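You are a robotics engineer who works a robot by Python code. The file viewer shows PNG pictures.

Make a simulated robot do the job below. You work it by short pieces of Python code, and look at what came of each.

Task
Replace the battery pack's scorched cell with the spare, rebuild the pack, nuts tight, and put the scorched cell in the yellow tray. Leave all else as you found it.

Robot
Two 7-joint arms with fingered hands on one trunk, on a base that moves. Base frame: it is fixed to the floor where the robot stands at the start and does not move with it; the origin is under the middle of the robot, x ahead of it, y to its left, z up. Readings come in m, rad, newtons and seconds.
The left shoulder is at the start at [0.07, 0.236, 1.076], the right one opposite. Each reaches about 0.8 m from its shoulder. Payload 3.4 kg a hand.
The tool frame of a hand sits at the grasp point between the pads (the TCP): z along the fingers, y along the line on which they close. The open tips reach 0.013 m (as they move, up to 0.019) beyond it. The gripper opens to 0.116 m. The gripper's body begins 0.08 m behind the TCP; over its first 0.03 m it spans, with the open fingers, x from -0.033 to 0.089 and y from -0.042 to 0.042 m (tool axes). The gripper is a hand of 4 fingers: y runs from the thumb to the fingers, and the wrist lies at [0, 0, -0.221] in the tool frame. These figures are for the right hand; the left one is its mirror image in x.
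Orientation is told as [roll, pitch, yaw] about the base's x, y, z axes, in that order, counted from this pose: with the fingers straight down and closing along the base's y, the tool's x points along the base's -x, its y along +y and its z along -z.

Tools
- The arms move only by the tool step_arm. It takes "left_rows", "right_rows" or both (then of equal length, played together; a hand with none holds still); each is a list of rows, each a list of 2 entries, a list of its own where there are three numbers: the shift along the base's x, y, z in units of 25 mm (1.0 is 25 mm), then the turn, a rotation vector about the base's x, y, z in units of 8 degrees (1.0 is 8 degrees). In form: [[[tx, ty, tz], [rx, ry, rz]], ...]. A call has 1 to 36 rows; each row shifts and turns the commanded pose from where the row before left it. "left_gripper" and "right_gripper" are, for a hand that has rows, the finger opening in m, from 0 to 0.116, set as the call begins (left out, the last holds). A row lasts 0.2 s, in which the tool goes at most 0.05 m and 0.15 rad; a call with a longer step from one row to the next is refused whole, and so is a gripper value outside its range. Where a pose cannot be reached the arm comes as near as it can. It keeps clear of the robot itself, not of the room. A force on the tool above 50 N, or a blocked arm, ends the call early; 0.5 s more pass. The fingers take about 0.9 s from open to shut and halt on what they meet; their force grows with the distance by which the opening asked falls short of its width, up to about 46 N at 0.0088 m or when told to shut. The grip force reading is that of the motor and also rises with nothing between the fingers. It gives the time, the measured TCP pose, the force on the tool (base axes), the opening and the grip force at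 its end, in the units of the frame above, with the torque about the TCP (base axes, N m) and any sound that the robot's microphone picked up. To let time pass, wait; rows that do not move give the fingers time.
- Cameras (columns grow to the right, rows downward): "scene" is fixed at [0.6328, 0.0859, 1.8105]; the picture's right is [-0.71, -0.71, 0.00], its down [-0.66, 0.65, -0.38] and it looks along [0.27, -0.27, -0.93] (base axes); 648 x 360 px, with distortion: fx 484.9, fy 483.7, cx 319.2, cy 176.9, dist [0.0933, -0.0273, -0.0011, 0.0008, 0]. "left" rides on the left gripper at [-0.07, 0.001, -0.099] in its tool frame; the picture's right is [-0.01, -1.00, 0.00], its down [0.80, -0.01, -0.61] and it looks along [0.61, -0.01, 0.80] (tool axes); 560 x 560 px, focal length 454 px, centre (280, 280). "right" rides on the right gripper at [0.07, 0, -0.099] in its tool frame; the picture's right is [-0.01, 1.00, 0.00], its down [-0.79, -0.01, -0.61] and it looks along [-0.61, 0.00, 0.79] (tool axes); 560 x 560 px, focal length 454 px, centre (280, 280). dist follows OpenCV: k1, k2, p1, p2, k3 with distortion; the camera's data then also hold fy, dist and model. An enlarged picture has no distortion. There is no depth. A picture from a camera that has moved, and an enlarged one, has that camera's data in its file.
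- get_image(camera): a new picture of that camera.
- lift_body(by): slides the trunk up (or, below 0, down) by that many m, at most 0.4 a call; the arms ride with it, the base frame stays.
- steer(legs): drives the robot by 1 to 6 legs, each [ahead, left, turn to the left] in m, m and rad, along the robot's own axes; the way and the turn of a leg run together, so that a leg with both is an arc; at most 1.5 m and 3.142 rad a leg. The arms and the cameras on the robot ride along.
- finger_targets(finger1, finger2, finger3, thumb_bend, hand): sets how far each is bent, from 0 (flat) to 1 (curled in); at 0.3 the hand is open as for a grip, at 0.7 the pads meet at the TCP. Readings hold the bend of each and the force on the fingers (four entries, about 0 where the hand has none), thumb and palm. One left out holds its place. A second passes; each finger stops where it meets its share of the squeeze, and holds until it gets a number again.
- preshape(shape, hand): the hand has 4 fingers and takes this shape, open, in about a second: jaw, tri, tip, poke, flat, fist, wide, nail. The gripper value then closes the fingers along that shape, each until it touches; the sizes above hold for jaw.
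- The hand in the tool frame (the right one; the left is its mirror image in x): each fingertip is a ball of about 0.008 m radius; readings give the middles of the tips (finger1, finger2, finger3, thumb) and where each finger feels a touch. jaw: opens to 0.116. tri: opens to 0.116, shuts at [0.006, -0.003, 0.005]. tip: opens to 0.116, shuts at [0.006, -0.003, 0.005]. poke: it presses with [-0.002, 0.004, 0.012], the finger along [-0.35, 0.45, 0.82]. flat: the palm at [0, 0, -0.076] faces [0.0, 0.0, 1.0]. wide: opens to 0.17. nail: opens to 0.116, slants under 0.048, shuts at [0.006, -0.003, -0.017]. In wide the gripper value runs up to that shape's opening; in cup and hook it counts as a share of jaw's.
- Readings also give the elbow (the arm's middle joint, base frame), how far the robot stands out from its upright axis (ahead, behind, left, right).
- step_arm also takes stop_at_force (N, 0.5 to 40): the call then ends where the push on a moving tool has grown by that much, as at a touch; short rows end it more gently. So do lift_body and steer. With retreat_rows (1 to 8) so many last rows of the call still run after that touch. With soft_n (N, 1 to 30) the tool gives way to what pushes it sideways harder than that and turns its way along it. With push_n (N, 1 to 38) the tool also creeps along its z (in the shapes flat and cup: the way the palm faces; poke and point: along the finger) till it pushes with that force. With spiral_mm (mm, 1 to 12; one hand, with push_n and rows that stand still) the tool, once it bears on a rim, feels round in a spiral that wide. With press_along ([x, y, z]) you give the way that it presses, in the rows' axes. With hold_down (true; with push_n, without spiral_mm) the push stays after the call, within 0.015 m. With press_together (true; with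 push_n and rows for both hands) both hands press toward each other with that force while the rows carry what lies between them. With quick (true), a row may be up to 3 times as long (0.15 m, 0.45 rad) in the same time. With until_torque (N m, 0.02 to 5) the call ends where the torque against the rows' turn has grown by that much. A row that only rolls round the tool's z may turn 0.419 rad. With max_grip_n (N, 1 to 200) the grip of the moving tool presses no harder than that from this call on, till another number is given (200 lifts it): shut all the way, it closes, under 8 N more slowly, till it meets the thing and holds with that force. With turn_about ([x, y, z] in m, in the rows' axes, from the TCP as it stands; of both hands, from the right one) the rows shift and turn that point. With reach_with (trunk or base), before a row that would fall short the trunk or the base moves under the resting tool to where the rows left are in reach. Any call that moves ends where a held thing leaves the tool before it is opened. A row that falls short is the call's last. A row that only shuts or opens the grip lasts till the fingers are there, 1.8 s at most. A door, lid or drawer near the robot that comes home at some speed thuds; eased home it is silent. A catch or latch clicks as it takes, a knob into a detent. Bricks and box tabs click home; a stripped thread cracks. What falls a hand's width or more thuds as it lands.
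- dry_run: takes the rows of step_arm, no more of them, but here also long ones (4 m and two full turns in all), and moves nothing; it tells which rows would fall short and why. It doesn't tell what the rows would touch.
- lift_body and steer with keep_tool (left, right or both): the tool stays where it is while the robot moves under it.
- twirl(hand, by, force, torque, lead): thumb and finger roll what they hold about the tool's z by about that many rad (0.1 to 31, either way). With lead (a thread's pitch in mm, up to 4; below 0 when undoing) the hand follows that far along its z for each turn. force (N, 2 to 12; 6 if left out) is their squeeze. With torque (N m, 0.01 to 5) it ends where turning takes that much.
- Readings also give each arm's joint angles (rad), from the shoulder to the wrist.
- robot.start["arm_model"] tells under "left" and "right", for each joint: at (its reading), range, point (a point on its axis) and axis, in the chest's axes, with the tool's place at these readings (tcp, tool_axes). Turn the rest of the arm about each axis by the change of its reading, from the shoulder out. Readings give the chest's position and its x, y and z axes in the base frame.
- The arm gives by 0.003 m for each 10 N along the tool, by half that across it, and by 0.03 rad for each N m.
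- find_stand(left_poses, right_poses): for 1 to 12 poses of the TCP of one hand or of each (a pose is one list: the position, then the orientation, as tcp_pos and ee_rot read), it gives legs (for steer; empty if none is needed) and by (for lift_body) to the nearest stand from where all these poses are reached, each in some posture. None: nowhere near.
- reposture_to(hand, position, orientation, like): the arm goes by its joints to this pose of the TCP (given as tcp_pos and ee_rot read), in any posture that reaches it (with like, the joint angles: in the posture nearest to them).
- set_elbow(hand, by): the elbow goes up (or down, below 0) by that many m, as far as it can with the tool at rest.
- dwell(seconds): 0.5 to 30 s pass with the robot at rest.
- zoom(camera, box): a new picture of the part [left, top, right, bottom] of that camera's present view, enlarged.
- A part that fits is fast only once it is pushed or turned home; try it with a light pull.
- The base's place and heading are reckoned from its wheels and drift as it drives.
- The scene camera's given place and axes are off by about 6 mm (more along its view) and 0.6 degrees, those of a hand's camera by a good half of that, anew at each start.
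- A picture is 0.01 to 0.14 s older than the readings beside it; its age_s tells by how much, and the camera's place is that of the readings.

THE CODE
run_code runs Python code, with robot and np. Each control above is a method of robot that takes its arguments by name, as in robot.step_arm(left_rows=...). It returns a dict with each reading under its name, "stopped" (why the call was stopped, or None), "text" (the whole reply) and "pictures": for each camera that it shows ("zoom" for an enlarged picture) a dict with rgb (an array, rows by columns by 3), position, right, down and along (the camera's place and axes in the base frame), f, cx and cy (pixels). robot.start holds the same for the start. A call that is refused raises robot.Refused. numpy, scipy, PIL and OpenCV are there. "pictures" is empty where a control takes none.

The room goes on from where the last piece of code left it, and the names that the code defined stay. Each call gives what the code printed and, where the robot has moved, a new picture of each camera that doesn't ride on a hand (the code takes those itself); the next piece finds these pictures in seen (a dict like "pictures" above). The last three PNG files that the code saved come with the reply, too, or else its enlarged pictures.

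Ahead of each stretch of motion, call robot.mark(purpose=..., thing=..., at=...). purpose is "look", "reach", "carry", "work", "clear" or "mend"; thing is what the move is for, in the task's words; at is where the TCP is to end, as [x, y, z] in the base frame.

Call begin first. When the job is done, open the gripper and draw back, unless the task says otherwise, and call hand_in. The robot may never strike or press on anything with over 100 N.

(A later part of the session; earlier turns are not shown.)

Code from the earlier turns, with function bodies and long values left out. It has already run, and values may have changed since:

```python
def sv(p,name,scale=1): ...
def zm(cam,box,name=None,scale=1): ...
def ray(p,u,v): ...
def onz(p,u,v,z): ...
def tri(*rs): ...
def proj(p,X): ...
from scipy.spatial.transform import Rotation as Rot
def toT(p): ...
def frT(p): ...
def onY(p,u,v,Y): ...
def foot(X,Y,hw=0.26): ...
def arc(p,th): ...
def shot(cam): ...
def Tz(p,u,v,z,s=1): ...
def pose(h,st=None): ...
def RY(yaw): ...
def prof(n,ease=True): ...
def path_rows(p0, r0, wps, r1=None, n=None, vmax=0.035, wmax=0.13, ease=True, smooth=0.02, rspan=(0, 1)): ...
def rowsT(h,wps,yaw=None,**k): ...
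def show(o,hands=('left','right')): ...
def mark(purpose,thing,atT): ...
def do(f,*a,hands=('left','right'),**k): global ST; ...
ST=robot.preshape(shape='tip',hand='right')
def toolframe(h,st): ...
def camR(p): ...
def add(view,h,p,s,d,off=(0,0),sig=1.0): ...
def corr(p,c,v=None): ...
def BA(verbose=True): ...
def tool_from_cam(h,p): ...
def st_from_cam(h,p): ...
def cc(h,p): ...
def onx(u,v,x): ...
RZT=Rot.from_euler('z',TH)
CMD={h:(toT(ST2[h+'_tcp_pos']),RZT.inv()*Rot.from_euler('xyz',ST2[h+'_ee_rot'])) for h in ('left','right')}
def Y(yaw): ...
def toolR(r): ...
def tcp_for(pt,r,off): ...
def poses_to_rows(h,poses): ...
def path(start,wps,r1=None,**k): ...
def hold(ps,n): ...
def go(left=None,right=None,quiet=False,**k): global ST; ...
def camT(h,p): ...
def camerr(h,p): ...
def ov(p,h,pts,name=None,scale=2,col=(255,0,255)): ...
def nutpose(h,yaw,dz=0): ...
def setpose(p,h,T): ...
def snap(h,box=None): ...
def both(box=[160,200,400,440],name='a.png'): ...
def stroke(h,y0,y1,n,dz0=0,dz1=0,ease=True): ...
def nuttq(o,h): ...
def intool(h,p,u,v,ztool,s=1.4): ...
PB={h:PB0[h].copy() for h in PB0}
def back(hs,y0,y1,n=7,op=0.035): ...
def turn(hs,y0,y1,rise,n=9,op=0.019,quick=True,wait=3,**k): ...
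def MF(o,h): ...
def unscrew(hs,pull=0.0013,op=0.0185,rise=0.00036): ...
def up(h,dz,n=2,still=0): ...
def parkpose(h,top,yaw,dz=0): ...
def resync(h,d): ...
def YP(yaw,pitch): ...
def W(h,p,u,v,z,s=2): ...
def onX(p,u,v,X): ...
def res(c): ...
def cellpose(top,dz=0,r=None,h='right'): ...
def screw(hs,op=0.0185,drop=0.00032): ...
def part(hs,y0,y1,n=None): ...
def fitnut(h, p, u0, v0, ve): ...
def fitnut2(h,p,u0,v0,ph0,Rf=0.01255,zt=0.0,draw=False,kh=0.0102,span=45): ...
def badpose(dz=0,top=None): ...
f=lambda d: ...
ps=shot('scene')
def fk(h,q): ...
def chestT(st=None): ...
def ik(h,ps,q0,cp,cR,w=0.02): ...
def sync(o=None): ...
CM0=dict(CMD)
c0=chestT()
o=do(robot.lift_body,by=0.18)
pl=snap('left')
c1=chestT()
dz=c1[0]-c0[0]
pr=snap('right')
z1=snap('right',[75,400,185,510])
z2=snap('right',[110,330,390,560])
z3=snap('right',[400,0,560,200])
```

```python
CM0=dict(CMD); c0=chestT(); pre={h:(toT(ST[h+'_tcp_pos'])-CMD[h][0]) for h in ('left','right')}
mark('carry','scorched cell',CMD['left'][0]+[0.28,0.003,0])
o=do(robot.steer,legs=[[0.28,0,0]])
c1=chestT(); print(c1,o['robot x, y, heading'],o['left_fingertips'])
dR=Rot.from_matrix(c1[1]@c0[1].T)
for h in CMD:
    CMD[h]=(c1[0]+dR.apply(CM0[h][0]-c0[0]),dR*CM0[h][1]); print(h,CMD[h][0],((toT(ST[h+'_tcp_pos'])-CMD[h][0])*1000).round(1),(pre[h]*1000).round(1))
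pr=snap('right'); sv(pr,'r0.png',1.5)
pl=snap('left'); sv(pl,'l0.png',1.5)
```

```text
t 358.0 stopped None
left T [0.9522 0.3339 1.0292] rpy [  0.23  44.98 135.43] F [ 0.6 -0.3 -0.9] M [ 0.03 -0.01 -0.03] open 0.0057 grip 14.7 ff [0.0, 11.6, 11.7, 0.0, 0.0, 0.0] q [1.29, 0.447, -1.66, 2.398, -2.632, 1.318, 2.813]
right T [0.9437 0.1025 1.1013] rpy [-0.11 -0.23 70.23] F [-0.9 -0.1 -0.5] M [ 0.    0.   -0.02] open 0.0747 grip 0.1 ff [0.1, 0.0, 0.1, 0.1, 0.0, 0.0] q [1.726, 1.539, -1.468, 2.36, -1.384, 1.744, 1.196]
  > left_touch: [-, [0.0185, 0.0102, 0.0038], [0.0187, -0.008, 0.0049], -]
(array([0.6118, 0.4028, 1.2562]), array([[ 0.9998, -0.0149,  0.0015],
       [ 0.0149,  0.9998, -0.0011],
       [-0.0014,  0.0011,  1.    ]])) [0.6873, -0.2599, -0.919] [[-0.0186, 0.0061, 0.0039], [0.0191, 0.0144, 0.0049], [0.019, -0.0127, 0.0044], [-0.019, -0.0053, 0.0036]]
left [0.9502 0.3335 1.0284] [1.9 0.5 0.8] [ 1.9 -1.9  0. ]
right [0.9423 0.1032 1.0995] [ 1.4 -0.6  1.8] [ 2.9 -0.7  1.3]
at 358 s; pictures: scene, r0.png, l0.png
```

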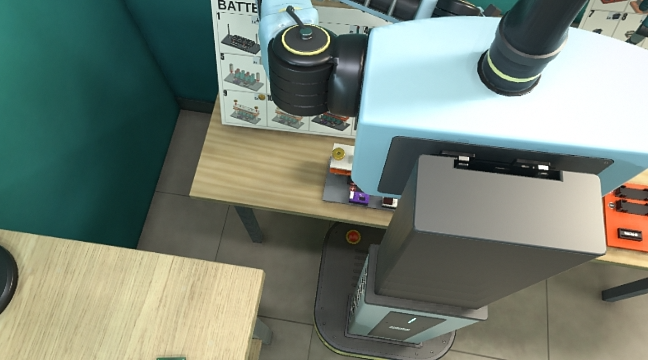

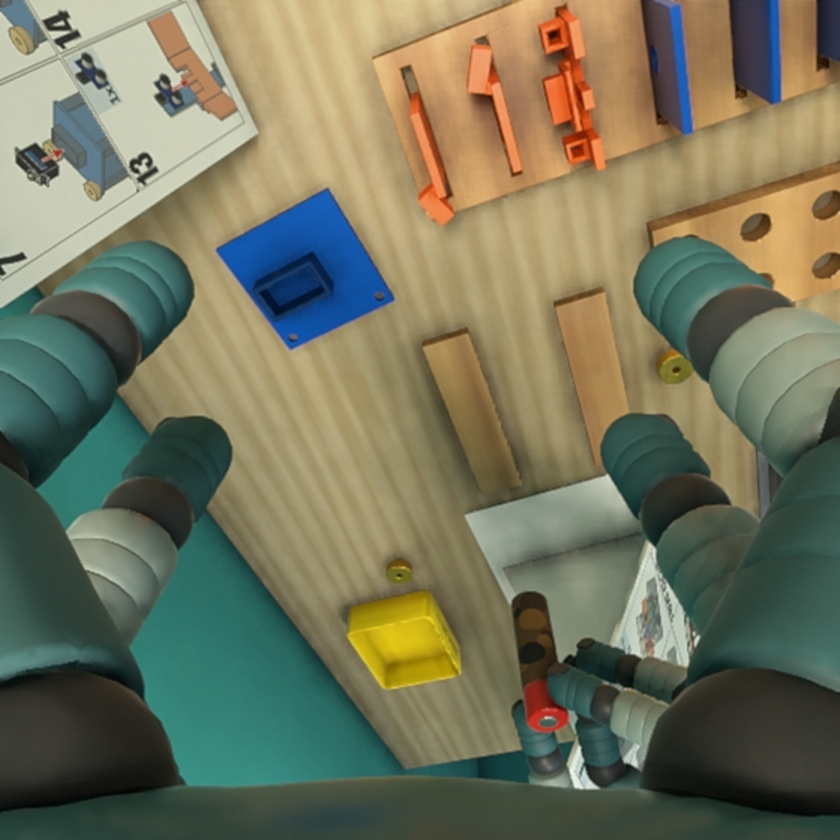

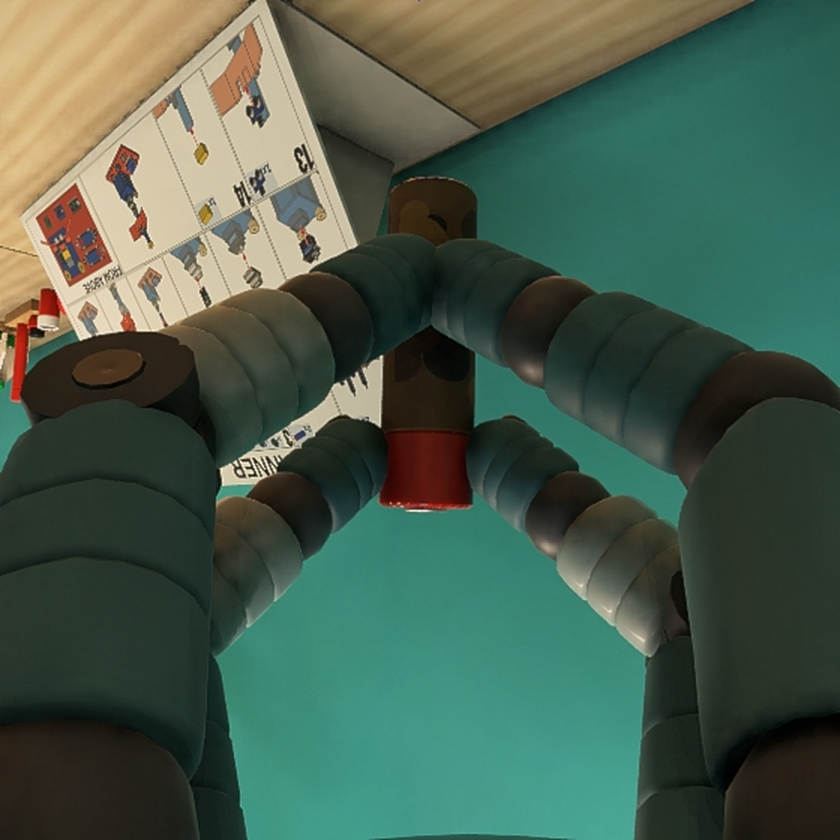

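```python
z4=snap('right',[215,360,325,470]); sv(z4,'z4.png',1.5)
# finger outline in tool frame from the left camera
q=cc('left',pl); Rt=toolR(CMD['left'][1]); p0=CMD['left'][0]
def intoolx(u,v,x):
    a=W('left',pl,u,v,0.0,1.5); o=toT(q['position']); d=a-o
    o_=Rt.T@(o-p0); d_=Rt.T@d; t=(x-o_[0])/d_[0]; return o_+t*d_
for nm,u,v,x in (('B tip',497,448,.019),('B j1',557,508,.019),('B j1 out',587,490,.019),('B mid out',665,530,.019),('B tipL',360,448,.019),('B j1L',293,510,.019),('B j1L out',262,492,.019),('B midL out',215,510,.019),
   ('A j1',556,330,-.019),('A j1 out',580,285,-.019),('A mid out',730,350,-.019),('A j2',770,430,-.019),('A j1L',320,325,-.019),('A j1L out',295,278,-.019),('A j2L',110,390,-.019),('A j2L out',20,390,-.019)):
    print(nm,(intoolx(u,v,x)*1000).round(1))
```

```text
B tip [ 19.  -12.9   6.7]
B j1 [ 19.  -22.2 -10.2]
B j1 out [ 19.  -28.6  -5.5]
B mid out [ 19.  -40.2 -15.6]
B tipL [19.  14.5  6.6]
B j1L [ 19.   25.4 -10.8]
B j1L out [19.  31.8 -6.2]
B midL out [ 19.   39.4 -10.9]
A j1 [-19.  -16.9 -12.4]
A j1 out [-19.  -23.2   2.1]
A mid out [-19.  -40.2 -17.8]
A j2 [-19.  -38.4 -35.6]
A j1L [-19.   17.3 -11.1]
A j1L out [-19.   23.1   4.4]
A j2L [-19.   41.9 -27.7]
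A j2L out [-19.   53.2 -27.8]
at 358 s; pictures: z4.png
```

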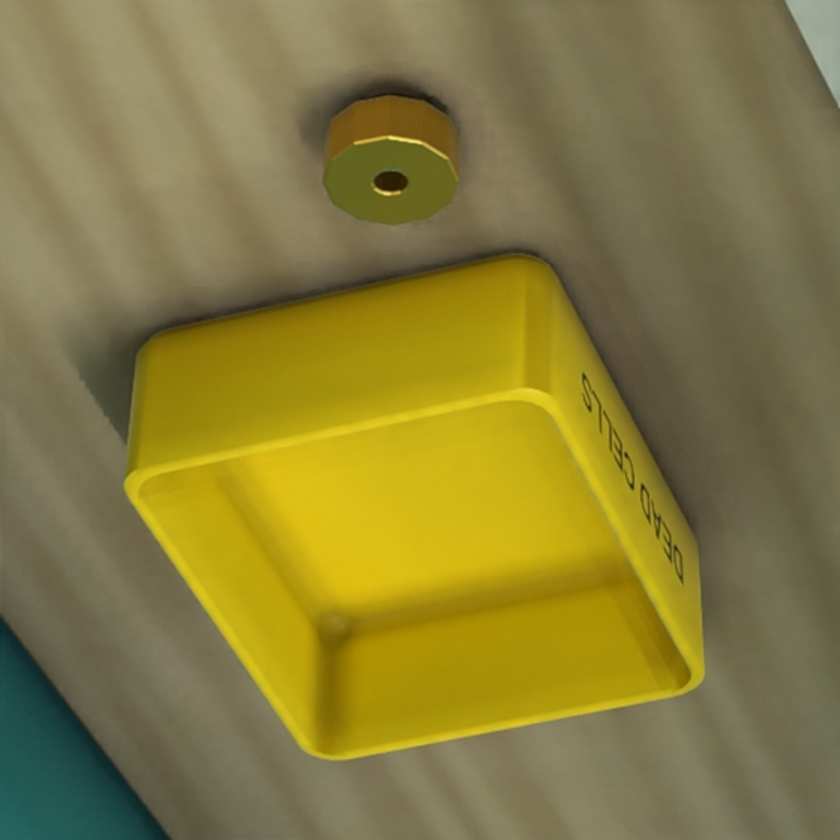

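```python
for nm,(u,v),z in (('foot FR',(545,250),0.7605),('foot BR',(136,338),0.7605),('rim FR',(545,385),0.795),('rim BR',(116,476),0.795),('rim FL',(714,690),0.795),('rim BL',(316,766),0.795),('nut top',(390,181),0.7705)):
    print(nm,W('right',z4,u,v,z,1.5).round(4))
for nm,(u,v),z in (('stand BR',(466,515),0.762),('nut bench',(677,369),0.7705),('bench BL',(405,767),0.7605)):
    print(nm,W('right',pr,u,v,z,1.5).round(4))
# cell in tool frame: top and foot
for nm,u,v in (('top',426,505),('foot',432,186)):
    a=W('left',pl,u,v,0.0,1.5); o_=Rt.T@(toT(q['position'])-p0); d_=Rt.T@(a-toT(q['position']))
    # plane through pinch containing tool y and cell axis
    ax=np.array([-1,0,1])/np.sqrt(2); n=np.cross(ax,[0,1,0]); t=(PB['left']-o_)@n/(d_@n); X=o_+t*d_; print(nm,(X*1000).round(1),((X-PB['left'])@ax*1000).round(1))
```

```text
foot FR [1.0983 0.5571 0.7605]
foot BR [1.1852 0.5543 0.7605]
rim FR [1.0976 0.5537 0.795 ]
rim BR [1.1852 0.5515 0.795 ]
rim FL [1.0992 0.6615 0.795 ]
rim BL [1.187  0.6591 0.795 ]
nut top [1.1149 0.516  0.7705]
stand BR [1.0311 0.4691 0.762 ]
nut bench [0.832  0.3683 0.7705]
bench BL [1.2535 0.8932 0.7605]
top [26.   1.3 -2.4] -9.9
foot [-20.8   0.1  44.4] 56.3
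at 358 s; pictures: none, as the robot has not moved
```

```python
TRAY=np.array([1.142,0.606,0.763])
RP=YP(89,-28)
def pinchpose(pt,r=RP): return (tcp_for(np.array(pt),r,PB['left']),r)
SH=np.array([[0.84+(1.075-0.84)*a,0.458+(0.887-0.458)*b,0.762+(0.955-0.762)*a] for a in np.linspace(0,1,40) for b in np.linspace(0,1,60)])
def segd(a,b,X=SH):
    d=b-a; t=np.clip((X-a)@d/(d@d),0,1); return np.linalg.norm(X-(a+t[:,None]*d),axis=1).min()
HP=np.array([[x,y,z] for x in(-.033,.033) for y,z in((.022,.012),(.04,-.013),(.056,-.03),(.056,-.06),(.045,-.09),(.045,-.13)) for y in(-y,y)]+[[-.095,y,z] for y in(-.04,.04) for z in(-.08,-.125)]+[[-.025,0,.052]])
def clear(P,q0=None,pr_=True):
    cp,cR=chestT(); q=np.array(ST['left_joint angles']) if q0 is None else q0
    for ps in P:
        q,e,er=ik('left',ps,q,cp,cR,w=0.01); J,_,_=fk('left',q); J=cp+J@cR.T
        H=ps[0]+HP@toolR(ps[1]).T; dh=np.linalg.norm(H[:,None]-SH[None],axis=2).min()
        if pr_: print(ps[0].round(3),q.round(2),round(e,4),'elb',J[3].round(2),'fore',round(segd(J[4],J[5]),3),'wrist',round(segd(J[5],ps[0]+toolR(ps[1])@[0,0,-.12]),3),'hand',round(dh,3),'wall',round(1.255-max(H[:,0].max(),J[5,0]+.045),3))
    return q
HOV=pinchpose([1.148,0.586,0.85])
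P=path(CMD['left'],[np.array([1.10,0.40,1.045]),np.array([1.160,0.50,0.99]),HOV[0]],RP,smooth=0.06,rspan=(0,0.72))
print(len(P),HOV[0]); q=clear(P); clear([pinchpose([1.142,0.586,z]) for z in (0.82,0.787)],q)
d=robot.dry_run(left_rows=poses_to_rows('left',P+[pinchpose([1.142,0.586,z]) for z in (0.82,0.787)])); print(d['text'])
```

```text
18 [1.1483 0.6006 0.863 ]
[0.959 0.337 1.029] [ 1.32  0.46 -1.64  2.37 -2.55  1.29  2.75] 0.0 elb [0.92 0.74 1.19] fore 0.278 wrist 0.244 hand 0.135 wall 0.254
[0.98  0.347 1.032] [ 1.37  0.48 -1.6   2.29 -2.36  1.25  2.58] 0.0 elb [0.92 0.75 1.21] fore 0.286 wrist 0.233 hand 0.123 wall 0.229
[1.005 0.358 1.034] [ 1.43  0.48 -1.57  2.18 -2.16  1.25  2.38] 0.0 elb [0.93 0.75 1.22] fore 0.293 wrist 0.222 hand 0.107 wall 0.201
[1.029 0.369 1.037] [ 1.47  0.46 -1.54  2.05 -2.    1.28  2.17] 0.0 elb [0.93 0.74 1.23] fore 0.299 wrist 0.214 hand 0.09 wall 0.174
[1.054 0.38  1.04 ] [ 1.5   0.42 -1.53  1.9  -1.87  1.34  1.98] 0.0 elb [0.94 0.73 1.24] fore 0.302 wrist 0.21 hand 0.077 wall 0.147
[1.077 0.393 1.039] [ 1.53  0.37 -1.53  1.75 -1.79  1.41  1.8 ] 0.0 elb [0.94 0.72 1.25] fore 0.302 wrist 0.207 hand 0.058 wall 0.121
[1.098 0.41  1.036] [ 1.54  0.32 -1.55  1.6  -1.74  1.48  1.63] 0.0 elb [0.94 0.7  1.25] fore 0.299 wrist 0.203 hand 0.045 wall 0.099
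[1.116 0.429 1.028] [ 1.56  0.27 -1.58  1.47 -1.71  1.54  1.47] 0.0 elb [0.95 0.69 1.25] fore 0.293 wrist 0.197 hand 0.046 wall 0.08
[1.13  0.45  1.018] [ 1.56  0.23 -1.62  1.34 -1.71  1.59  1.33] 0.0 elb [0.95 0.68 1.25] fore 0.284 wrist 0.188 hand 0.056 wall 0.066
[1.141 0.471 1.005] [ 1.55  0.18 -1.67  1.23 -1.72  1.64  1.19] 0.0 elb [0.95 0.67 1.25] fore 0.271 wrist 0.178 hand 0.059 wall 0.055
[1.15  0.492 0.99 ] [ 1.54  0.13 -1.72  1.12 -1.74  1.67  1.07] 0.0 elb [0.95 0.65 1.24] fore 0.254 wrist 0.165 hand 0.051 wall 0.047
[1.155 0.511 0.972] [ 1.52  0.08 -1.78  1.02 -1.77  1.69  0.96] 0.0 elb [0.95 0.64 1.24] fore 0.233 wrist 0.148 hand 0.038 wall 0.044
[1.156 0.53  0.952] [ 1.48  0.07 -1.83  0.98 -1.8   1.69  0.9 ] 0.0 elb [0.95 0.64 1.23] fore 0.21 wrist 0.13 hand 0.026 wall 0.043
[1.155 0.547 0.931] [ 1.46  0.12 -1.85  1.01 -1.82  1.64  0.91] 0.0 elb [0.95 0.65 1.22] fore 0.189 wrist 0.113 hand 0.026 wall 0.044
[1.153 0.564 0.91 ] [ 1.43  0.15 -1.87  1.03 -1.84  1.6   0.91] 0.0 elb [0.95 0.66 1.21] fore 0.168 wrist 0.098 hand 0.022 wall 0.046
[1.151 0.58  0.888] [ 1.39  0.19 -1.89  1.04 -1.86  1.55  0.9 ] 0.0 elb [0.94 0.67 1.2 ] fore 0.149 wrist 0.084 hand 0.02 wall 0.048
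[1.149 0.595 0.87 ] [ 1.37  0.21 -1.91  1.03 -1.88  1.51  0.9 ] 0.0 elb [0.94 0.68 1.19] fore 0.132 wrist 0.076 hand 0.024 wall 0.05
[1.148 0.601 0.863] [ 1.35  0.22 -1.92  1.03 -1.89  1.5   0.89] 0.0 elb [0.94 0.68 1.19] fore 0.126 wrist 0.074 hand 0.028 wall 0.05
[1.142 0.601 0.833] [ 1.29  0.19 -1.94  0.97 -1.91  1.45  0.9 ] 0.0 elb [0.94 0.67 1.17] fore 0.098 wrist 0.066 hand 0.023 wall 0.056
[1.142 0.601 0.8  ] [ 1.22  0.12 -1.95  0.82 -1.92  1.38  0.86] 0.0 elb [0.93 0.65 1.15] fore 0.073 wrist 0.066 hand 0.028 wall 0.056
every row is in reach
left fingertips at the last pose, as now bent (base frame): [[1.172, -0.555, 0.807], [1.139, -0.567, 0.789], [1.155, -0.59, 0.789], [1.177, -0.565, 0.807]]
at 358 s; pictures: scene
```

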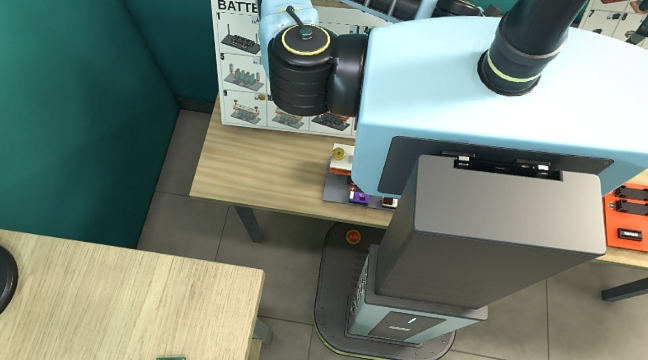

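```python
qz=cc('right',z2); oz=toT(qz['position'])
a=W('right',z2,419,238,0.76,1.5)-oz; b=W('right',z2,103,733,0.76,1.5)-oz; n=np.cross(a,b); n/=np.linalg.norm(n)
qs=cc('scene',ps); os_=toT(qs['position'])
for u,v in ((842,30),(795,284)):
    d=W('scene',ps,u,v,0.76,2)-os_; t=(oz-os_)@n/(d@n); print((os_+t*d).round(4))
z5=snap('right',[330,350,530,550]); sv(z5,'z5.png',1.5)
```

```text
[0.9896 0.47   1.0261]
[0.8406 0.4644 0.7669]
at 358 s; pictures: z5.png
```

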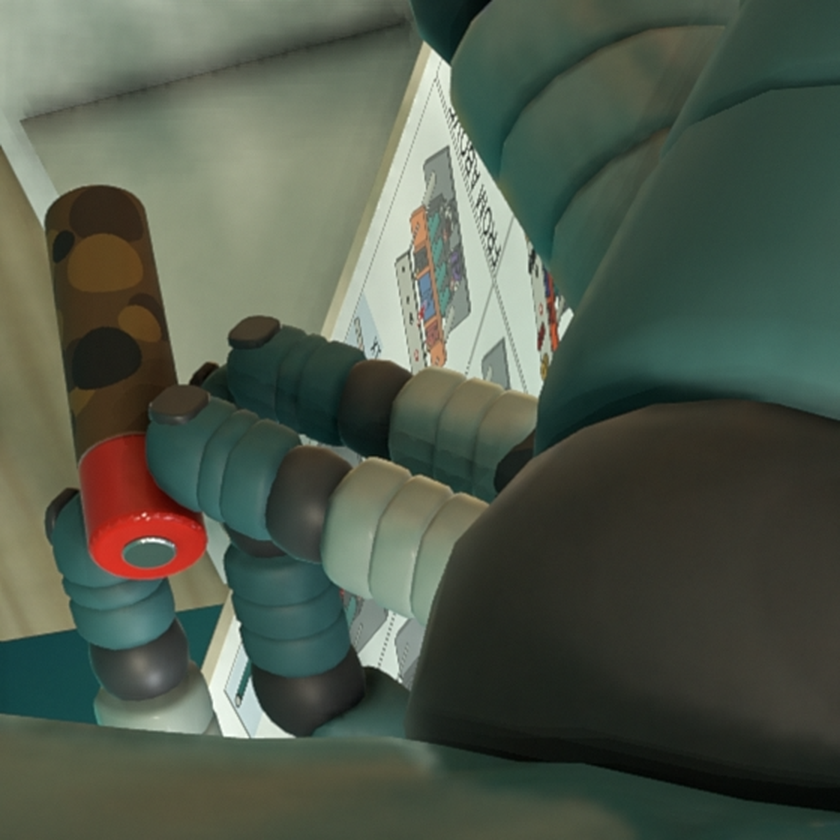

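```python
def plane(h,p,uv1,uv2,s=1.5):
    o=toT(cc(h,p)['position']); a=W(h,p,*uv1,0.76,s)-o; b=W(h,p,*uv2,0.76,s)-o; n=np.cross(a,b); return o,n/np.linalg.norm(n)
o5,n5=plane('right',z5,(434,48),(210,680))
for u,v in ((842,30),(795,284)):
    d=W('scene',ps,u,v,0.76,2)-os_; t=(o5-os_)@n5/(d@n5); print((os_+t*d).round(4))
oa,na=plane('right',z2,(421,240),(108,733)); dd=np.cross(na,n5); dd/=np.linalg.norm(dd); print(dd)
SH=np.array([[0.842+(0.998-0.842)*a-0.012*b,0.464+(0.89-0.464)*b,0.762+(1.028-0.762)*a] for a in np.linspace(0,1,40) for b in np.linspace(0,1,60)])
ov(z5,'right',[[0.842+(0.998-0.842)*a,0.466,0.762+(1.028-0.762)*a] for a in np.linspace(0,1,11)],'o1.png',1.5)
cp,cR=chestT()
for lean in (0,-15,-28):
  for dz in (0,0.05,0.1,-0.05):
    r=YP(89,lean); ps_=pinchpose([1.142,0.586,0.787],r)
    q,e,er=ik('left',ps_,np.array([1.22,0.12,-1.95,0.82,-1.92,1.38,0.86]),cp+[0,0,dz],cR,w=0.01); J,_,_=fk('left',q); J=cp+[0,0,dz]+J@cR.T
    print(lean,dz,q.round(2),round(e,4),'elb',J[3].round(3),'j5',J[4].round(3),'wr',J[5].round(3),'upper',round(segd(J[2],J[3]),3),'fore',round(segd(J[3],J[4]),3),round(segd(J[4],J[5]),3))
```

```text
[0.9924 0.4697 1.023 ]
[0.8412 0.4643 0.7657]
[0.5131 0.0396 0.8574]
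0 0 [ 1.18  0.47 -1.75  1.05 -1.72  1.1   0.62] 0.0 elb [0.91  0.742 1.154] j5 [0.995 0.715 1.107] wr [1.142 0.605 1.013] upper 0.259 fore 0.172 0.085
0 0.05 [ 1.08  0.35 -1.74  0.82 -1.71  1.02  0.52] 0.0 elb [0.907 0.711 1.176] j5 [0.991 0.694 1.122] wr [1.142 0.605 1.013] upper 0.277 fore 0.187 0.086
0 0.1 [ 0.94  0.05 -1.65  0.23 -1.63  0.93  0.2 ] 0.0002 elb [0.897 0.629 1.194] j5 [0.979 0.64  1.135] wr [1.141 0.605 1.013] upper 0.298 fore 0.204 0.086
0 -0.05 [ 1.27  0.55 -1.73  1.22 -1.71  1.19  0.68] 0.0 elb [0.909 0.763 1.129] j5 [0.996 0.728 1.09 ] wr [1.142 0.605 1.013] upper 0.24 fore 0.156 0.083
-15 0 [ 1.23  0.31 -1.86  0.99 -1.85  1.25  0.8 ] 0.0 elb [0.925 0.701 1.159] j5 [1.007 0.667 1.11 ] wr [1.141 0.546 1.01 ] upper 0.253 fore 0.169 0.084
-15 0.05 [ 1.11  0.18 -1.87  0.72 -1.85  1.15  0.71] 0.0 elb [0.917 0.667 1.178] j5 [1.    0.644 1.124] wr [1.141 0.546 1.01 ] upper 0.273 fore 0.185 0.085
-15 0.1 [ 0.95 -0.07 -1.83  0.2  -1.8   0.99  0.47] 0.0019 elb [0.892 0.598 1.193] j5 [0.976 0.6   1.136] wr [1.133 0.549 1.012] upper 0.3 fore 0.206 0.08
-15 -0.05 [ 1.33  0.39 -1.84  1.16 -1.83  1.34  0.84] 0.0 elb [0.928 0.724 1.136] j5 [1.01  0.681 1.094] wr [1.141 0.546 1.01 ] upper 0.233 fore 0.154 0.082
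-28 0 [ 1.22  0.12 -1.95  0.82 -1.92  1.38  0.86] 0.0 elb [0.93  0.652 1.152] j5 [1.01  0.616 1.102] wr [1.14  0.497 0.995] upper 0.245 fore 0.161 0.073
-28 0.05 [ 1.05 -0.08 -1.95  0.37 -1.92  1.25  0.7 ] 0.0 elb [0.906 0.595 1.164] j5 [0.991 0.58  1.112] wr [1.14  0.497 0.996] upper 0.268 fore 0.177 0.072
-28 0.1 [ 0.93 -0.14 -1.96  0.2  -1.95  1.04  0.66] 0.0057 elb [0.885 0.579 1.189] j5 [0.968 0.574 1.132] wr [1.116 0.51  1.004] upper 0.302 fore 0.207 0.064
-28 -0.05 [ 1.33  0.22 -1.93  1.03 -1.9   1.48  0.91] 0.0 elb [0.938 0.679 1.132] j5 [1.017 0.633 1.089] wr [1.14  0.497 0.995] upper 0.224 fore 0.146 0.072
at 358 s; pictures: o1.png
```

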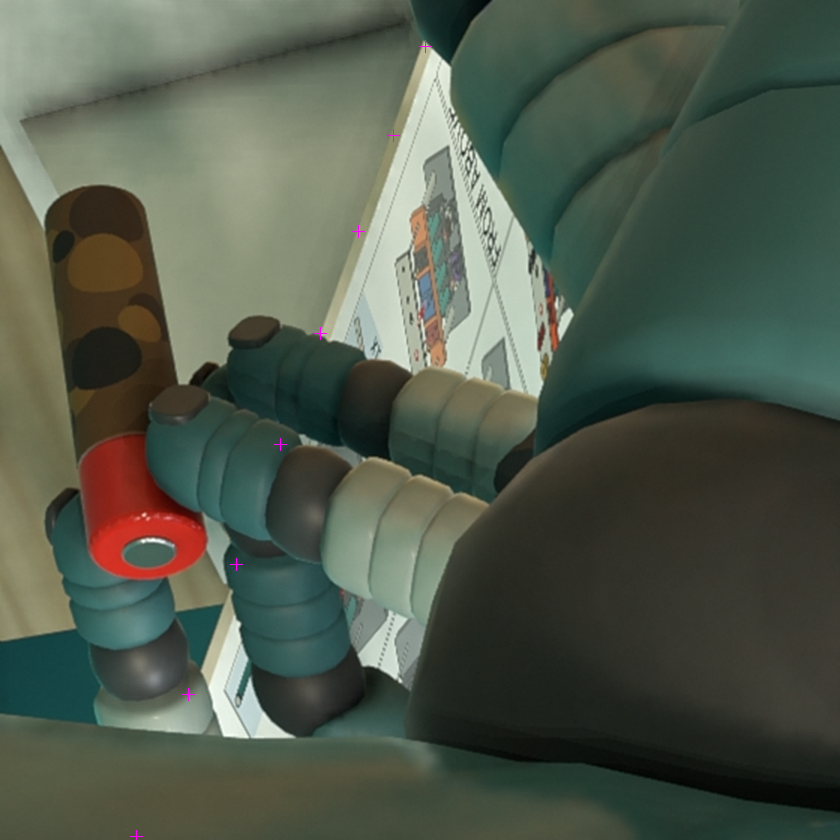

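```python
SH=np.array([[0.842+(0.996-0.842)*a-0.010*b,0.464+(0.89-0.464)*b,0.762+(1.026-0.762)*a] for a in np.linspace(0,1,40) for b in np.linspace(0,1,90)])
def segd(a,b):
    X=SH; d=b-a; t=np.clip((X-a)@d/(d@d),0,1); return np.linalg.norm(X-(a+t[:,None]*d),axis=1).min()
def RF(lean,fwd,yaw=89): return Rot.from_euler('y',-fwd,degrees=True)*YP(yaw,lean)   # fwd>0: fingers point ahead, wrist toward the robot
for lean in (0,-15,-28):
 for fwd in (0,10,20):
  for dz in (0,0.06):
    r=RF(lean,fwd); ps_=pinchpose([1.142,0.586,0.787],r)
    q,e,er=ik('left',ps_,np.array([1.22,0.12,-1.95,0.82,-1.92,1.38,0.86]),cp+[0,0,dz],cR,w=0.01); J,_,_=fk('left',q); J=cp+[0,0,dz]+J@cR.T
    print(lean,fwd,dz,q.round(2),round(e,4),'elb',J[3].round(3),'wr',J[5].round(3),'upper',round(segd(J[2],J[3]),3),'fore',round(segd(J[3],J[4]),3),round(segd(J[4],J[5]),3),'wrist',round(segd(J[5],J[6]),3))
```

```text
0 0 0 [ 1.18  0.47 -1.75  1.05 -1.72  1.1   0.62] 0.0 elb [0.91  0.742 1.154] wr [1.142 0.605 1.013] upper 0.151 fore 0.081 0.07 wrist 0.15
0 0 0.06 [ 1.05  0.31 -1.73  0.75 -1.7   1.    0.48] 0.0 elb [0.906 0.702 1.18 ] wr [1.142 0.605 1.013] upper 0.175 fore 0.098 0.079 wrist 0.15
0 10 0 [ 1.21  0.58 -1.82  1.3  -1.92  0.94  0.86] 0.0 elb [0.899 0.771 1.163] wr [1.103 0.605 1.01 ] upper 0.164 fore 0.085 0.057 wrist 0.112
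0 10 0.06 [ 1.09  0.46 -1.84  1.06 -1.91  0.82  0.78] 0.0 elb [0.899 0.741 1.19 ] wr [1.103 0.605 1.01 ] upper 0.188 fore 0.105 0.064 wrist 0.112
0 20 0 [ 1.18  0.66 -1.85  1.46 -2.23  0.85  1.11] 0.0 elb [0.885 0.791 1.161] wr [1.065 0.605 0.999] upper 0.17 fore 0.085 0.032 wrist 0.077
0 20 0.06 [ 1.07  0.55 -1.88  1.24 -2.25  0.72  1.1 ] 0.0 elb [0.887 0.763 1.19 ] wr [1.065 0.605 0.999] upper 0.193 fore 0.105 0.038 wrist 0.077
-15 0 0 [ 1.23  0.31 -1.86  0.99 -1.85  1.25  0.8 ] 0.0 elb [0.925 0.701 1.159] wr [1.141 0.546 1.01 ] upper 0.148 fore 0.086 0.076 wrist 0.148
-15 0 0.06 [ 1.09  0.14 -1.87  0.64 -1.84  1.13  0.67] 0.0 elb [0.914 0.656 1.181] wr [1.141 0.546 1.01 ] upper 0.173 fore 0.1 0.081 wrist 0.148
-15 10 0 [ 1.25  0.42 -1.92  1.24 -2.05  1.15  1.06] 0.0 elb [0.919 0.73  1.165] wr [1.103 0.546 1.007] upper 0.156 fore 0.086 0.062 wrist 0.11
-15 10 0.06 [ 1.13  0.29 -1.95  0.98 -2.05  1.03  1.01] 0.0 elb [0.914 0.698 1.191] wr [1.103 0.546 1.007] upper 0.182 fore 0.105 0.067 wrist 0.11
-15 20 0 [ 1.23  0.49 -1.94  1.41 -2.3   1.12  1.3 ] 0.0 elb [0.91  0.749 1.162] wr [1.065 0.546 0.997] upper 0.158 fore 0.081 0.037 wrist 0.077
-15 20 0.06 [ 1.12  0.37 -1.98  1.17 -2.33  0.99  1.3 ] 0.0 elb [0.907 0.72  1.191] wr [1.065 0.546 0.997] upper 0.184 fore 0.101 0.041 wrist 0.077
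-28 0 0 [ 1.22  0.12 -1.95  0.82 -1.92  1.38  0.86] 0.0 elb [0.93  0.652 1.152] wr [1.14  0.497 0.995] upper 0.14 fore 0.078 0.07 wrist 0.148
-28 0 0.06 [ 1.   -0.16 -1.94  0.21 -1.91  1.2   0.63] 0.0007 elb [0.895 0.575 1.165] wr [1.137 0.498 0.996] upper 0.17 fore 0.088 0.062 wrist 0.145
-28 10 0 [ 1.25  0.23 -2.    1.08 -2.07  1.33  1.13] 0.0 elb [0.93  0.682 1.16 ] wr [1.104 0.497 0.992] upper 0.147 fore 0.08 0.059 wrist 0.114
-28 10 0.06 [ 1.1   0.09 -2.03  0.77 -2.08  1.19  1.06] 0.0 elb [0.915 0.643 1.181] wr [1.104 0.497 0.992] upper 0.173 fore 0.095 0.06 wrist 0.114
-28 20 0 [ 1.25  0.3  -2.03  1.26 -2.27  1.31  1.37] 0.0 elb [0.926 0.7   1.159] wr [1.069 0.497 0.982] upper 0.148 fore 0.074 0.038 wrist 0.086
-28 20 0.06 [ 1.11  0.17 -2.07  0.98 -2.29  1.17  1.36] 0.0 elb [0.915 0.666 1.183] wr [1.069 0.497 0.982] upper 0.175 fore 0.092 0.039 wrist 0.086
at 358 s; pictures: none, as the robot has not moved
```

```python
HOV=pinchpose([1.142,0.583,0.875])
P=path(CMD['left'],[np.array([1.085,0.375,1.055]),np.array([1.142,0.52,1.0]),HOV[0]],RP,smooth=0.07,rspan=(0,0.75))
print(len(P),HOV[0]); q=clear(P); clear([pinchpose([1.142,0.586,z]) for z in (0.83,0.787)],q)
d=robot.dry_run(left_rows=poses_to_rows('left',P)); print({k:v for k,v in d.items() if k!='pictures'})
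print(max(np.linalg.norm(r[0])*.025 for r in poses_to_rows('left',P)),max(np.linalg.norm(r[1])*np.radians(8) for r in poses_to_rows('left',P)))
```

```text
17 [1.1423 0.5976 0.888 ]
[0.959 0.336 1.03 ] [ 1.32  0.46 -1.64  2.36 -2.55  1.29  2.74] 0.0 elb [0.92 0.74 1.19] fore 0.175 wrist 0.149 hand 0.062 wall 0.253
[0.982 0.343 1.035] [ 1.38  0.47 -1.59  2.28 -2.35  1.26  2.58] 0.0 elb [0.93 0.74 1.21] fore 0.188 wrist 0.14 hand 0.053 wall 0.228
[1.008 0.351 1.04 ] [ 1.43  0.45 -1.55  2.15 -2.14  1.26  2.37] 0.0 elb [0.93 0.74 1.22] fore 0.2 wrist 0.138 hand 0.047 wall 0.198
[1.034 0.36  1.044] [ 1.48  0.42 -1.53  2.01 -1.98  1.3   2.16] 0.0 elb [0.93 0.73 1.23] fore 0.211 wrist 0.143 hand 0.055 wall 0.169
[1.058 0.373 1.047] [ 1.51  0.38 -1.51  1.86 -1.86  1.36  1.96] 0.0 elb [0.94 0.72 1.24] fore 0.219 wrist 0.151 hand 0.07 wall 0.142
[1.079 0.39  1.045] [ 1.53  0.35 -1.52  1.72 -1.78  1.43  1.78] 0.0 elb [0.94 0.71 1.25] fore 0.225 wrist 0.158 hand 0.07 wall 0.119
[1.096 0.411 1.04 ] [ 1.55  0.32 -1.54  1.6  -1.73  1.5   1.62] 0.0 elb [0.94 0.7  1.25] fore 0.227 wrist 0.162 hand 0.061 wall 0.1
[1.109 0.435 1.032] [ 1.56  0.29 -1.57  1.5  -1.71  1.57  1.48] 0.0 elb [0.94 0.7  1.25] fore 0.227 wrist 0.163 hand 0.057 wall 0.087
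[1.118 0.459 1.023] [ 1.57  0.27 -1.61  1.42 -1.7   1.63  1.35] 0.0 elb [0.95 0.69 1.25] fore 0.225 wrist 0.163 hand 0.063 wall 0.078
[1.127 0.483 1.012] [ 1.57  0.24 -1.66  1.33 -1.71  1.67  1.22] 0.0 elb [0.95 0.68 1.25] fore 0.22 wrist 0.162 hand 0.072 wall 0.069
[1.134 0.506 0.998] [ 1.56  0.21 -1.72  1.25 -1.74  1.71  1.11] 0.0 elb [0.95 0.67 1.25] fore 0.21 wrist 0.159 hand 0.08 wall 0.063
[1.139 0.527 0.981] [ 1.54  0.17 -1.78  1.18 -1.77  1.73  1.  ] 0.0 elb [0.95 0.66 1.24] fore 0.195 wrist 0.155 hand 0.087 wall 0.06
[1.141 0.546 0.96 ] [ 1.51  0.18 -1.82  1.16 -1.8   1.71  0.96] 0.0 elb [0.95 0.67 1.23] fore 0.179 wrist 0.151 hand 0.091 wall 0.057
[1.142 0.563 0.938] [ 1.48  0.21 -1.85  1.16 -1.82  1.66  0.95] 0.0 elb [0.95 0.68 1.22] fore 0.164 wrist 0.147 hand 0.095 wall 0.057
[1.142 0.579 0.915] [ 1.44  0.24 -1.87  1.16 -1.85  1.61  0.94] 0.0 elb [0.94 0.68 1.21] fore 0.148 wrist 0.146 hand 0.101 wall 0.057
[1.142 0.592 0.896] [ 1.41  0.26 -1.89  1.14 -1.87  1.57  0.93] 0.0 elb [0.94 0.69 1.21] fore 0.135 wrist 0.146 hand 0.103 wall 0.057
[1.142 0.598 0.888] [ 1.4   0.27 -1.9   1.14 -1.88  1.55  0.93] 0.0 elb [0.94 0.69 1.2 ] fore 0.13 wrist 0.146 hand 0.103 wall 0.056
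[1.142 0.601 0.843] [ 1.31  0.21 -1.92  1.01 -1.91  1.47  0.91] 0.0 elb [0.94 0.68 1.18] fore 0.099 wrist 0.145 hand 0.114 wall 0.056
[1.142 0.601 0.8  ] [ 1.21  0.12 -1.94  0.82 -1.93  1.38  0.86] 0.0 elb [0.93 0.65 1.15] fore 0.069 wrist 0.148 hand 0.131 wall 0.056
{'stopped': None, 'text': 'every row is in reach\nleft fingertips at the last pose, as now bent (base frame): [[1.17, -0.557, 0.895], [1.137, -0.569, 0.877], [1.153, -0.592, 0.877], [1.175, -0.566, 0.895]]', 'every row is in reach': '', 'left fingertips at the last pose, as now bent (base frame)': [[1.17, -0.557, 0.895], [1.137, -0.569, 0.877], [1.153, -0.592, 0.877], [1.175, -0.566, 0.895]]}
0.02777415110767359 0.12786563737693088
at 358 s; pictures: scene
```

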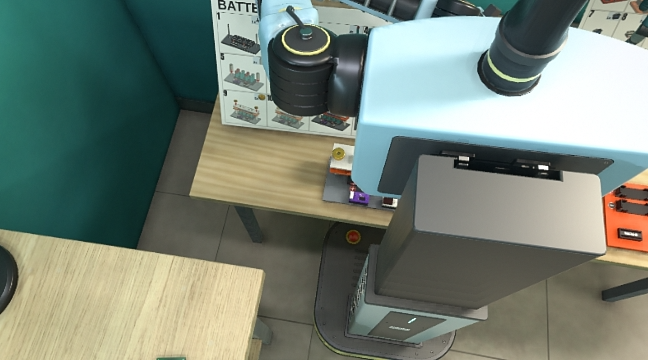

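```python
mark('carry','scorched cell',pinchpose([1.142,0.586,0.787])[0])
o=go(left=P)
print(o['left_fingertips'],'elbow',toT(o['left_elbow']),'chest',toT(o['chest position']))
pr=snap('right'); sv(pr,'r0.png',1.5)
pl=snap('left'); sv(pl,'l0.png',1.5)
```

```text
t 362.1 stopped None
left T [1.1466 0.5982 0.8878] rpy [ -0.17 -27.79  89.42] F [-0.2 -0.4 -0.8] M [0.   0.02 0.  ] open 0.0056 grip 15.0 ff [0.0, 11.5, 11.3, 0.0, 0.0, 0.1] q [1.435, 0.274, -1.923, 1.161, -1.845, 1.545, 0.946]
  > left_touch: [-, [0.0182, 0.0102, 0.0041], [0.0183, -0.0076, 0.0051], -]
  > left joints allow a turn about the tool's z of: [3.84, -2.094]
   err left [ 4.4  0.6 -0.2]
[[-0.0186, 0.0061, 0.0039], [0.0191, 0.0144, 0.0049], [0.019, -0.0127, 0.0044], [-0.019, -0.0053, 0.0036]] elbow [0.9413 0.6918 1.2057] chest [0.6135 0.4028 1.2524]
at 362 s; pictures: scene, r0.png, l0.png
```

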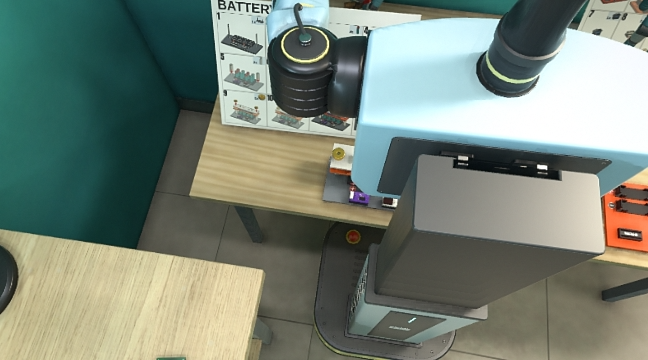

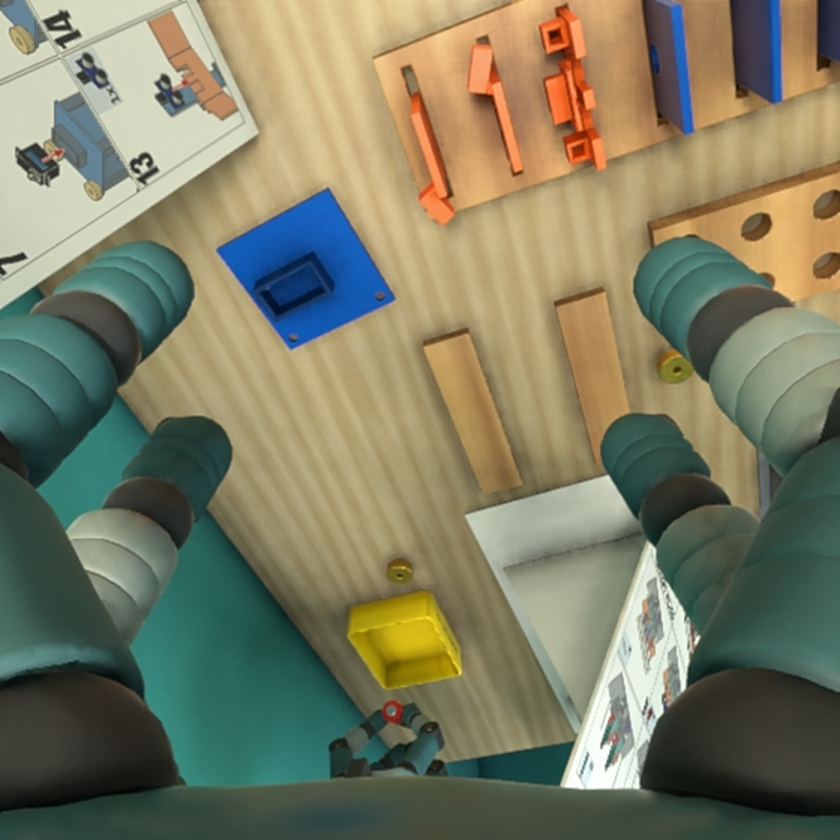

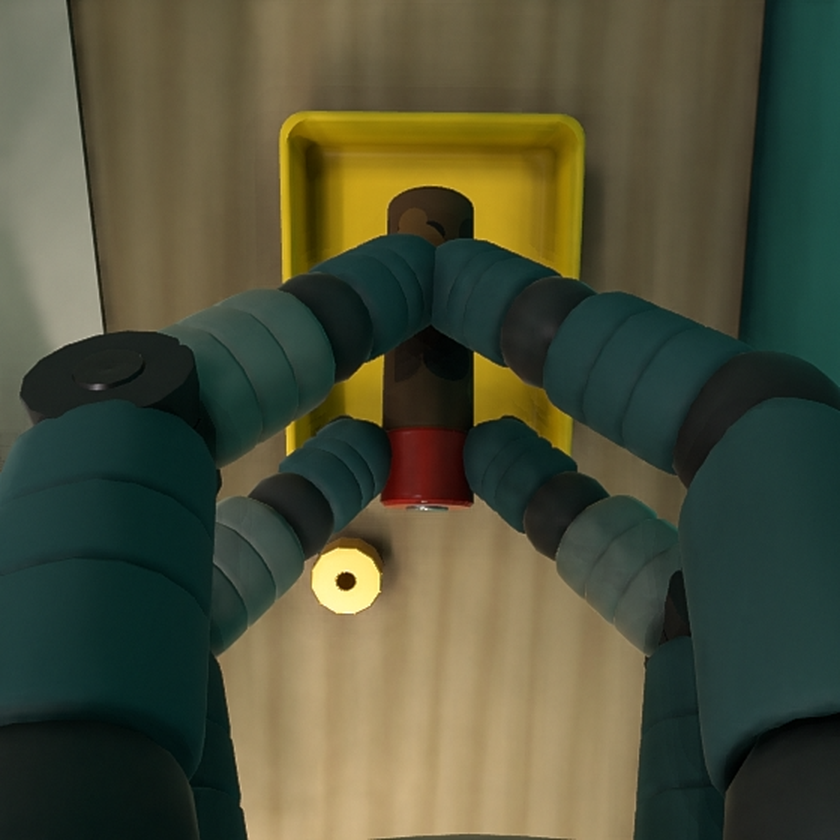

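```python
for nm,(u,v),z in (('rim FL',(279,111),0.795),('rim BL',(586,113),0.795),('rim F',(286,450),0.795),('rim B',(573,450),0.795),('rim R',(478,492),0.795),('nut',(346,580),0.7705),('wall',(765,10),0.7605),('wall',(740,330),0.7605)):
    print(nm,W('left',pl,u,v,z,1.5).round(4))
q=clear([CMD['left']]+[pinchpose([1.142,0.586,z]) for z in (0.85,0.82,0.80,0.787)])
# cell foot in tool frame
q_=cc('left',pl); Rt=toolR(CMD['left'][1]); p0=CMD['left'][0]
a=W('left',pl,430,199,0.0,1.5); o_=Rt.T@(toT(q_['position'])-p0); d_=Rt.T@(a-toT(q_['position']))
ts=np.linspace(0,0.5,5000); X=o_+ts[:,None]*d_; k=np.where(np.abs(np.linalg.norm(X-PB['left'],axis=1)-0.055)<0.0002)[0]; print((X[k]*1000).round(1))
z6=snap('right',[200,400,330,530]); sv(z6,'z6.png',1.5)
```

```text
rim FL [1.0998 0.6692 0.795 ]
rim BL [1.1899 0.6674 0.795 ]
rim F [1.0971 0.5678 0.795 ]
rim B [1.1882 0.5663 0.795 ]
rim R [1.158 0.553 0.795]
nut [1.1118 0.5138 0.7705]
wall [1.2571 0.7081 0.7605]
wall [1.2553 0.602  0.7605]
[1.142 0.598 0.888] [ 1.43  0.27 -1.93  1.16 -1.85  1.55  0.94] 0.0 elb [0.94 0.69 1.2 ] fore 0.131 wrist 0.146 hand 0.103 wall 0.056
[1.142 0.601 0.863] [ 1.38  0.25 -1.94  1.1  -1.86  1.5   0.93] 0.0 elb [0.94 0.69 1.19] fore 0.115 wrist 0.146 hand 0.108 wall 0.056
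[1.142 0.601 0.833] [ 1.32  0.2  -1.96  1.   -1.88  1.44  0.91] 0.0 elb [0.94 0.67 1.17] fore 0.095 wrist 0.145 hand 0.117 wall 0.056
[1.142 0.601 0.813] [ 1.27  0.16 -1.97  0.92 -1.89  1.41  0.89] 0.0 elb [0.94 0.66 1.16] fore 0.081 wrist 0.146 hand 0.125 wall 0.056
[1.142 0.601 0.8  ] [ 1.24  0.13 -1.97  0.85 -1.9   1.38  0.88] 0.0 elb [0.93 0.66 1.15] fore 0.072 wrist 0.148 hand 0.131 wall 0.056
[[-35.4   1.4  -4.7]
 [-35.3   1.4  -4.6]
 [-35.3   1.4  -4.5]
 [-35.3   1.4  -4.4]
 [-35.2   1.4  -4.3]
 [-35.2   1.4  -4.2]
 [-35.1   1.4  -4.2]
 [-35.1   1.4  -4.1]
 [-17.7   0.4  45.3]
 [-17.7   0.4  45.4]
 [-17.6   0.4  45.5]
 [-17.6   0.4  45.6]
 [-17.6   0.4  45.7]
 [-17.5   0.4  45.8]
 [-17.5   0.4  45.9]
 [-17.5   0.4  46. ]]
at 362 s; pictures: z6.png
```

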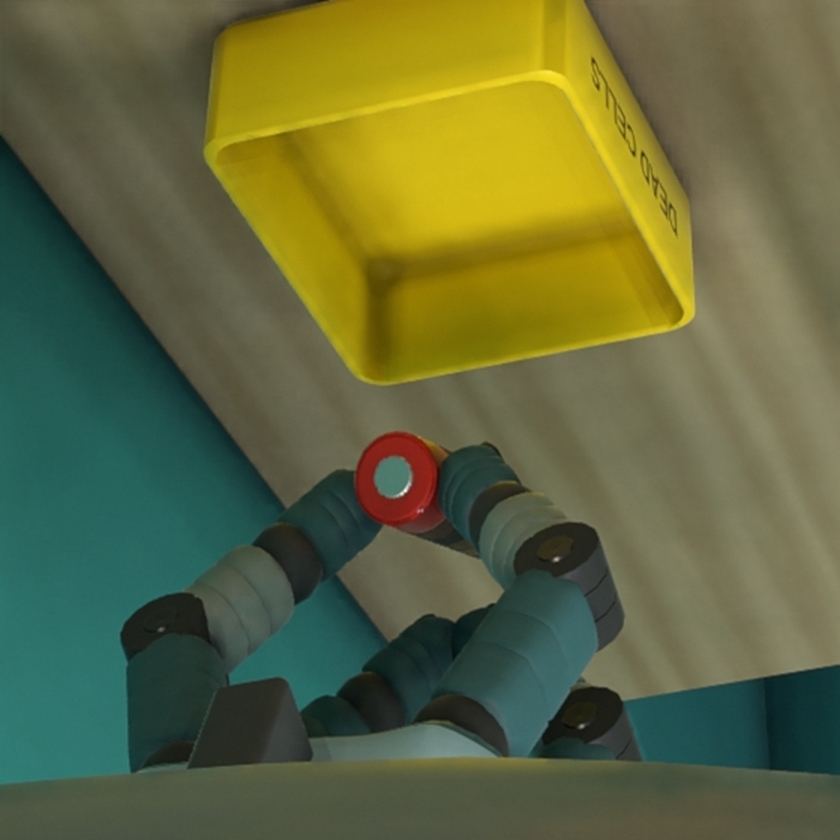

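```python
END=pinchpose([1.1432,0.588,0.791])
P=path(CMD['left'],[END[0]],None,n=9)
mark('carry','scorched cell',END[0])
o=go(left=P+hold(P[-1],1))
print(o['left_fingertips'],'elbow',toT(o['left_elbow']),'chest',toT(o['chest position']))
pl=snap('left'); sv(pl,'l0.png',1.5)
z6=snap('right',[200,360,340,500]); sv(z6,'z6.png',1.5)
```

```text
t 364.3 stopped None
left T [1.145  0.6019 0.8058] rpy [ -0.17 -27.85  89.48] F [0.5 0.7 0.2] M [ 0.03 -0.03  0.01] open 0.0056 grip 15.5 ff [0.0, 11.6, 11.5, 0.1, 0.1, 0.1] q [1.257, 0.154, -1.967, 0.885, -1.897, 1.391, 0.89]
  > left_touch: [-, [0.019, 0.0096, 0.0037], [0.0186, -0.0073, 0.0048], -]
  > left joints allow a turn about the tool's z of: [3.84, -2.094]
   err left [ 1.5 -0.8  1.8]
[[-0.0186, 0.0061, 0.0039], [0.0191, 0.0144, 0.0049], [0.019, -0.0127, 0.0044], [-0.019, -0.0053, 0.0036]] elbow [0.9371 0.6611 1.1535] chest [0.6134 0.4027 1.2524]
at 364 s; pictures: scene, l0.png, z6.png
```

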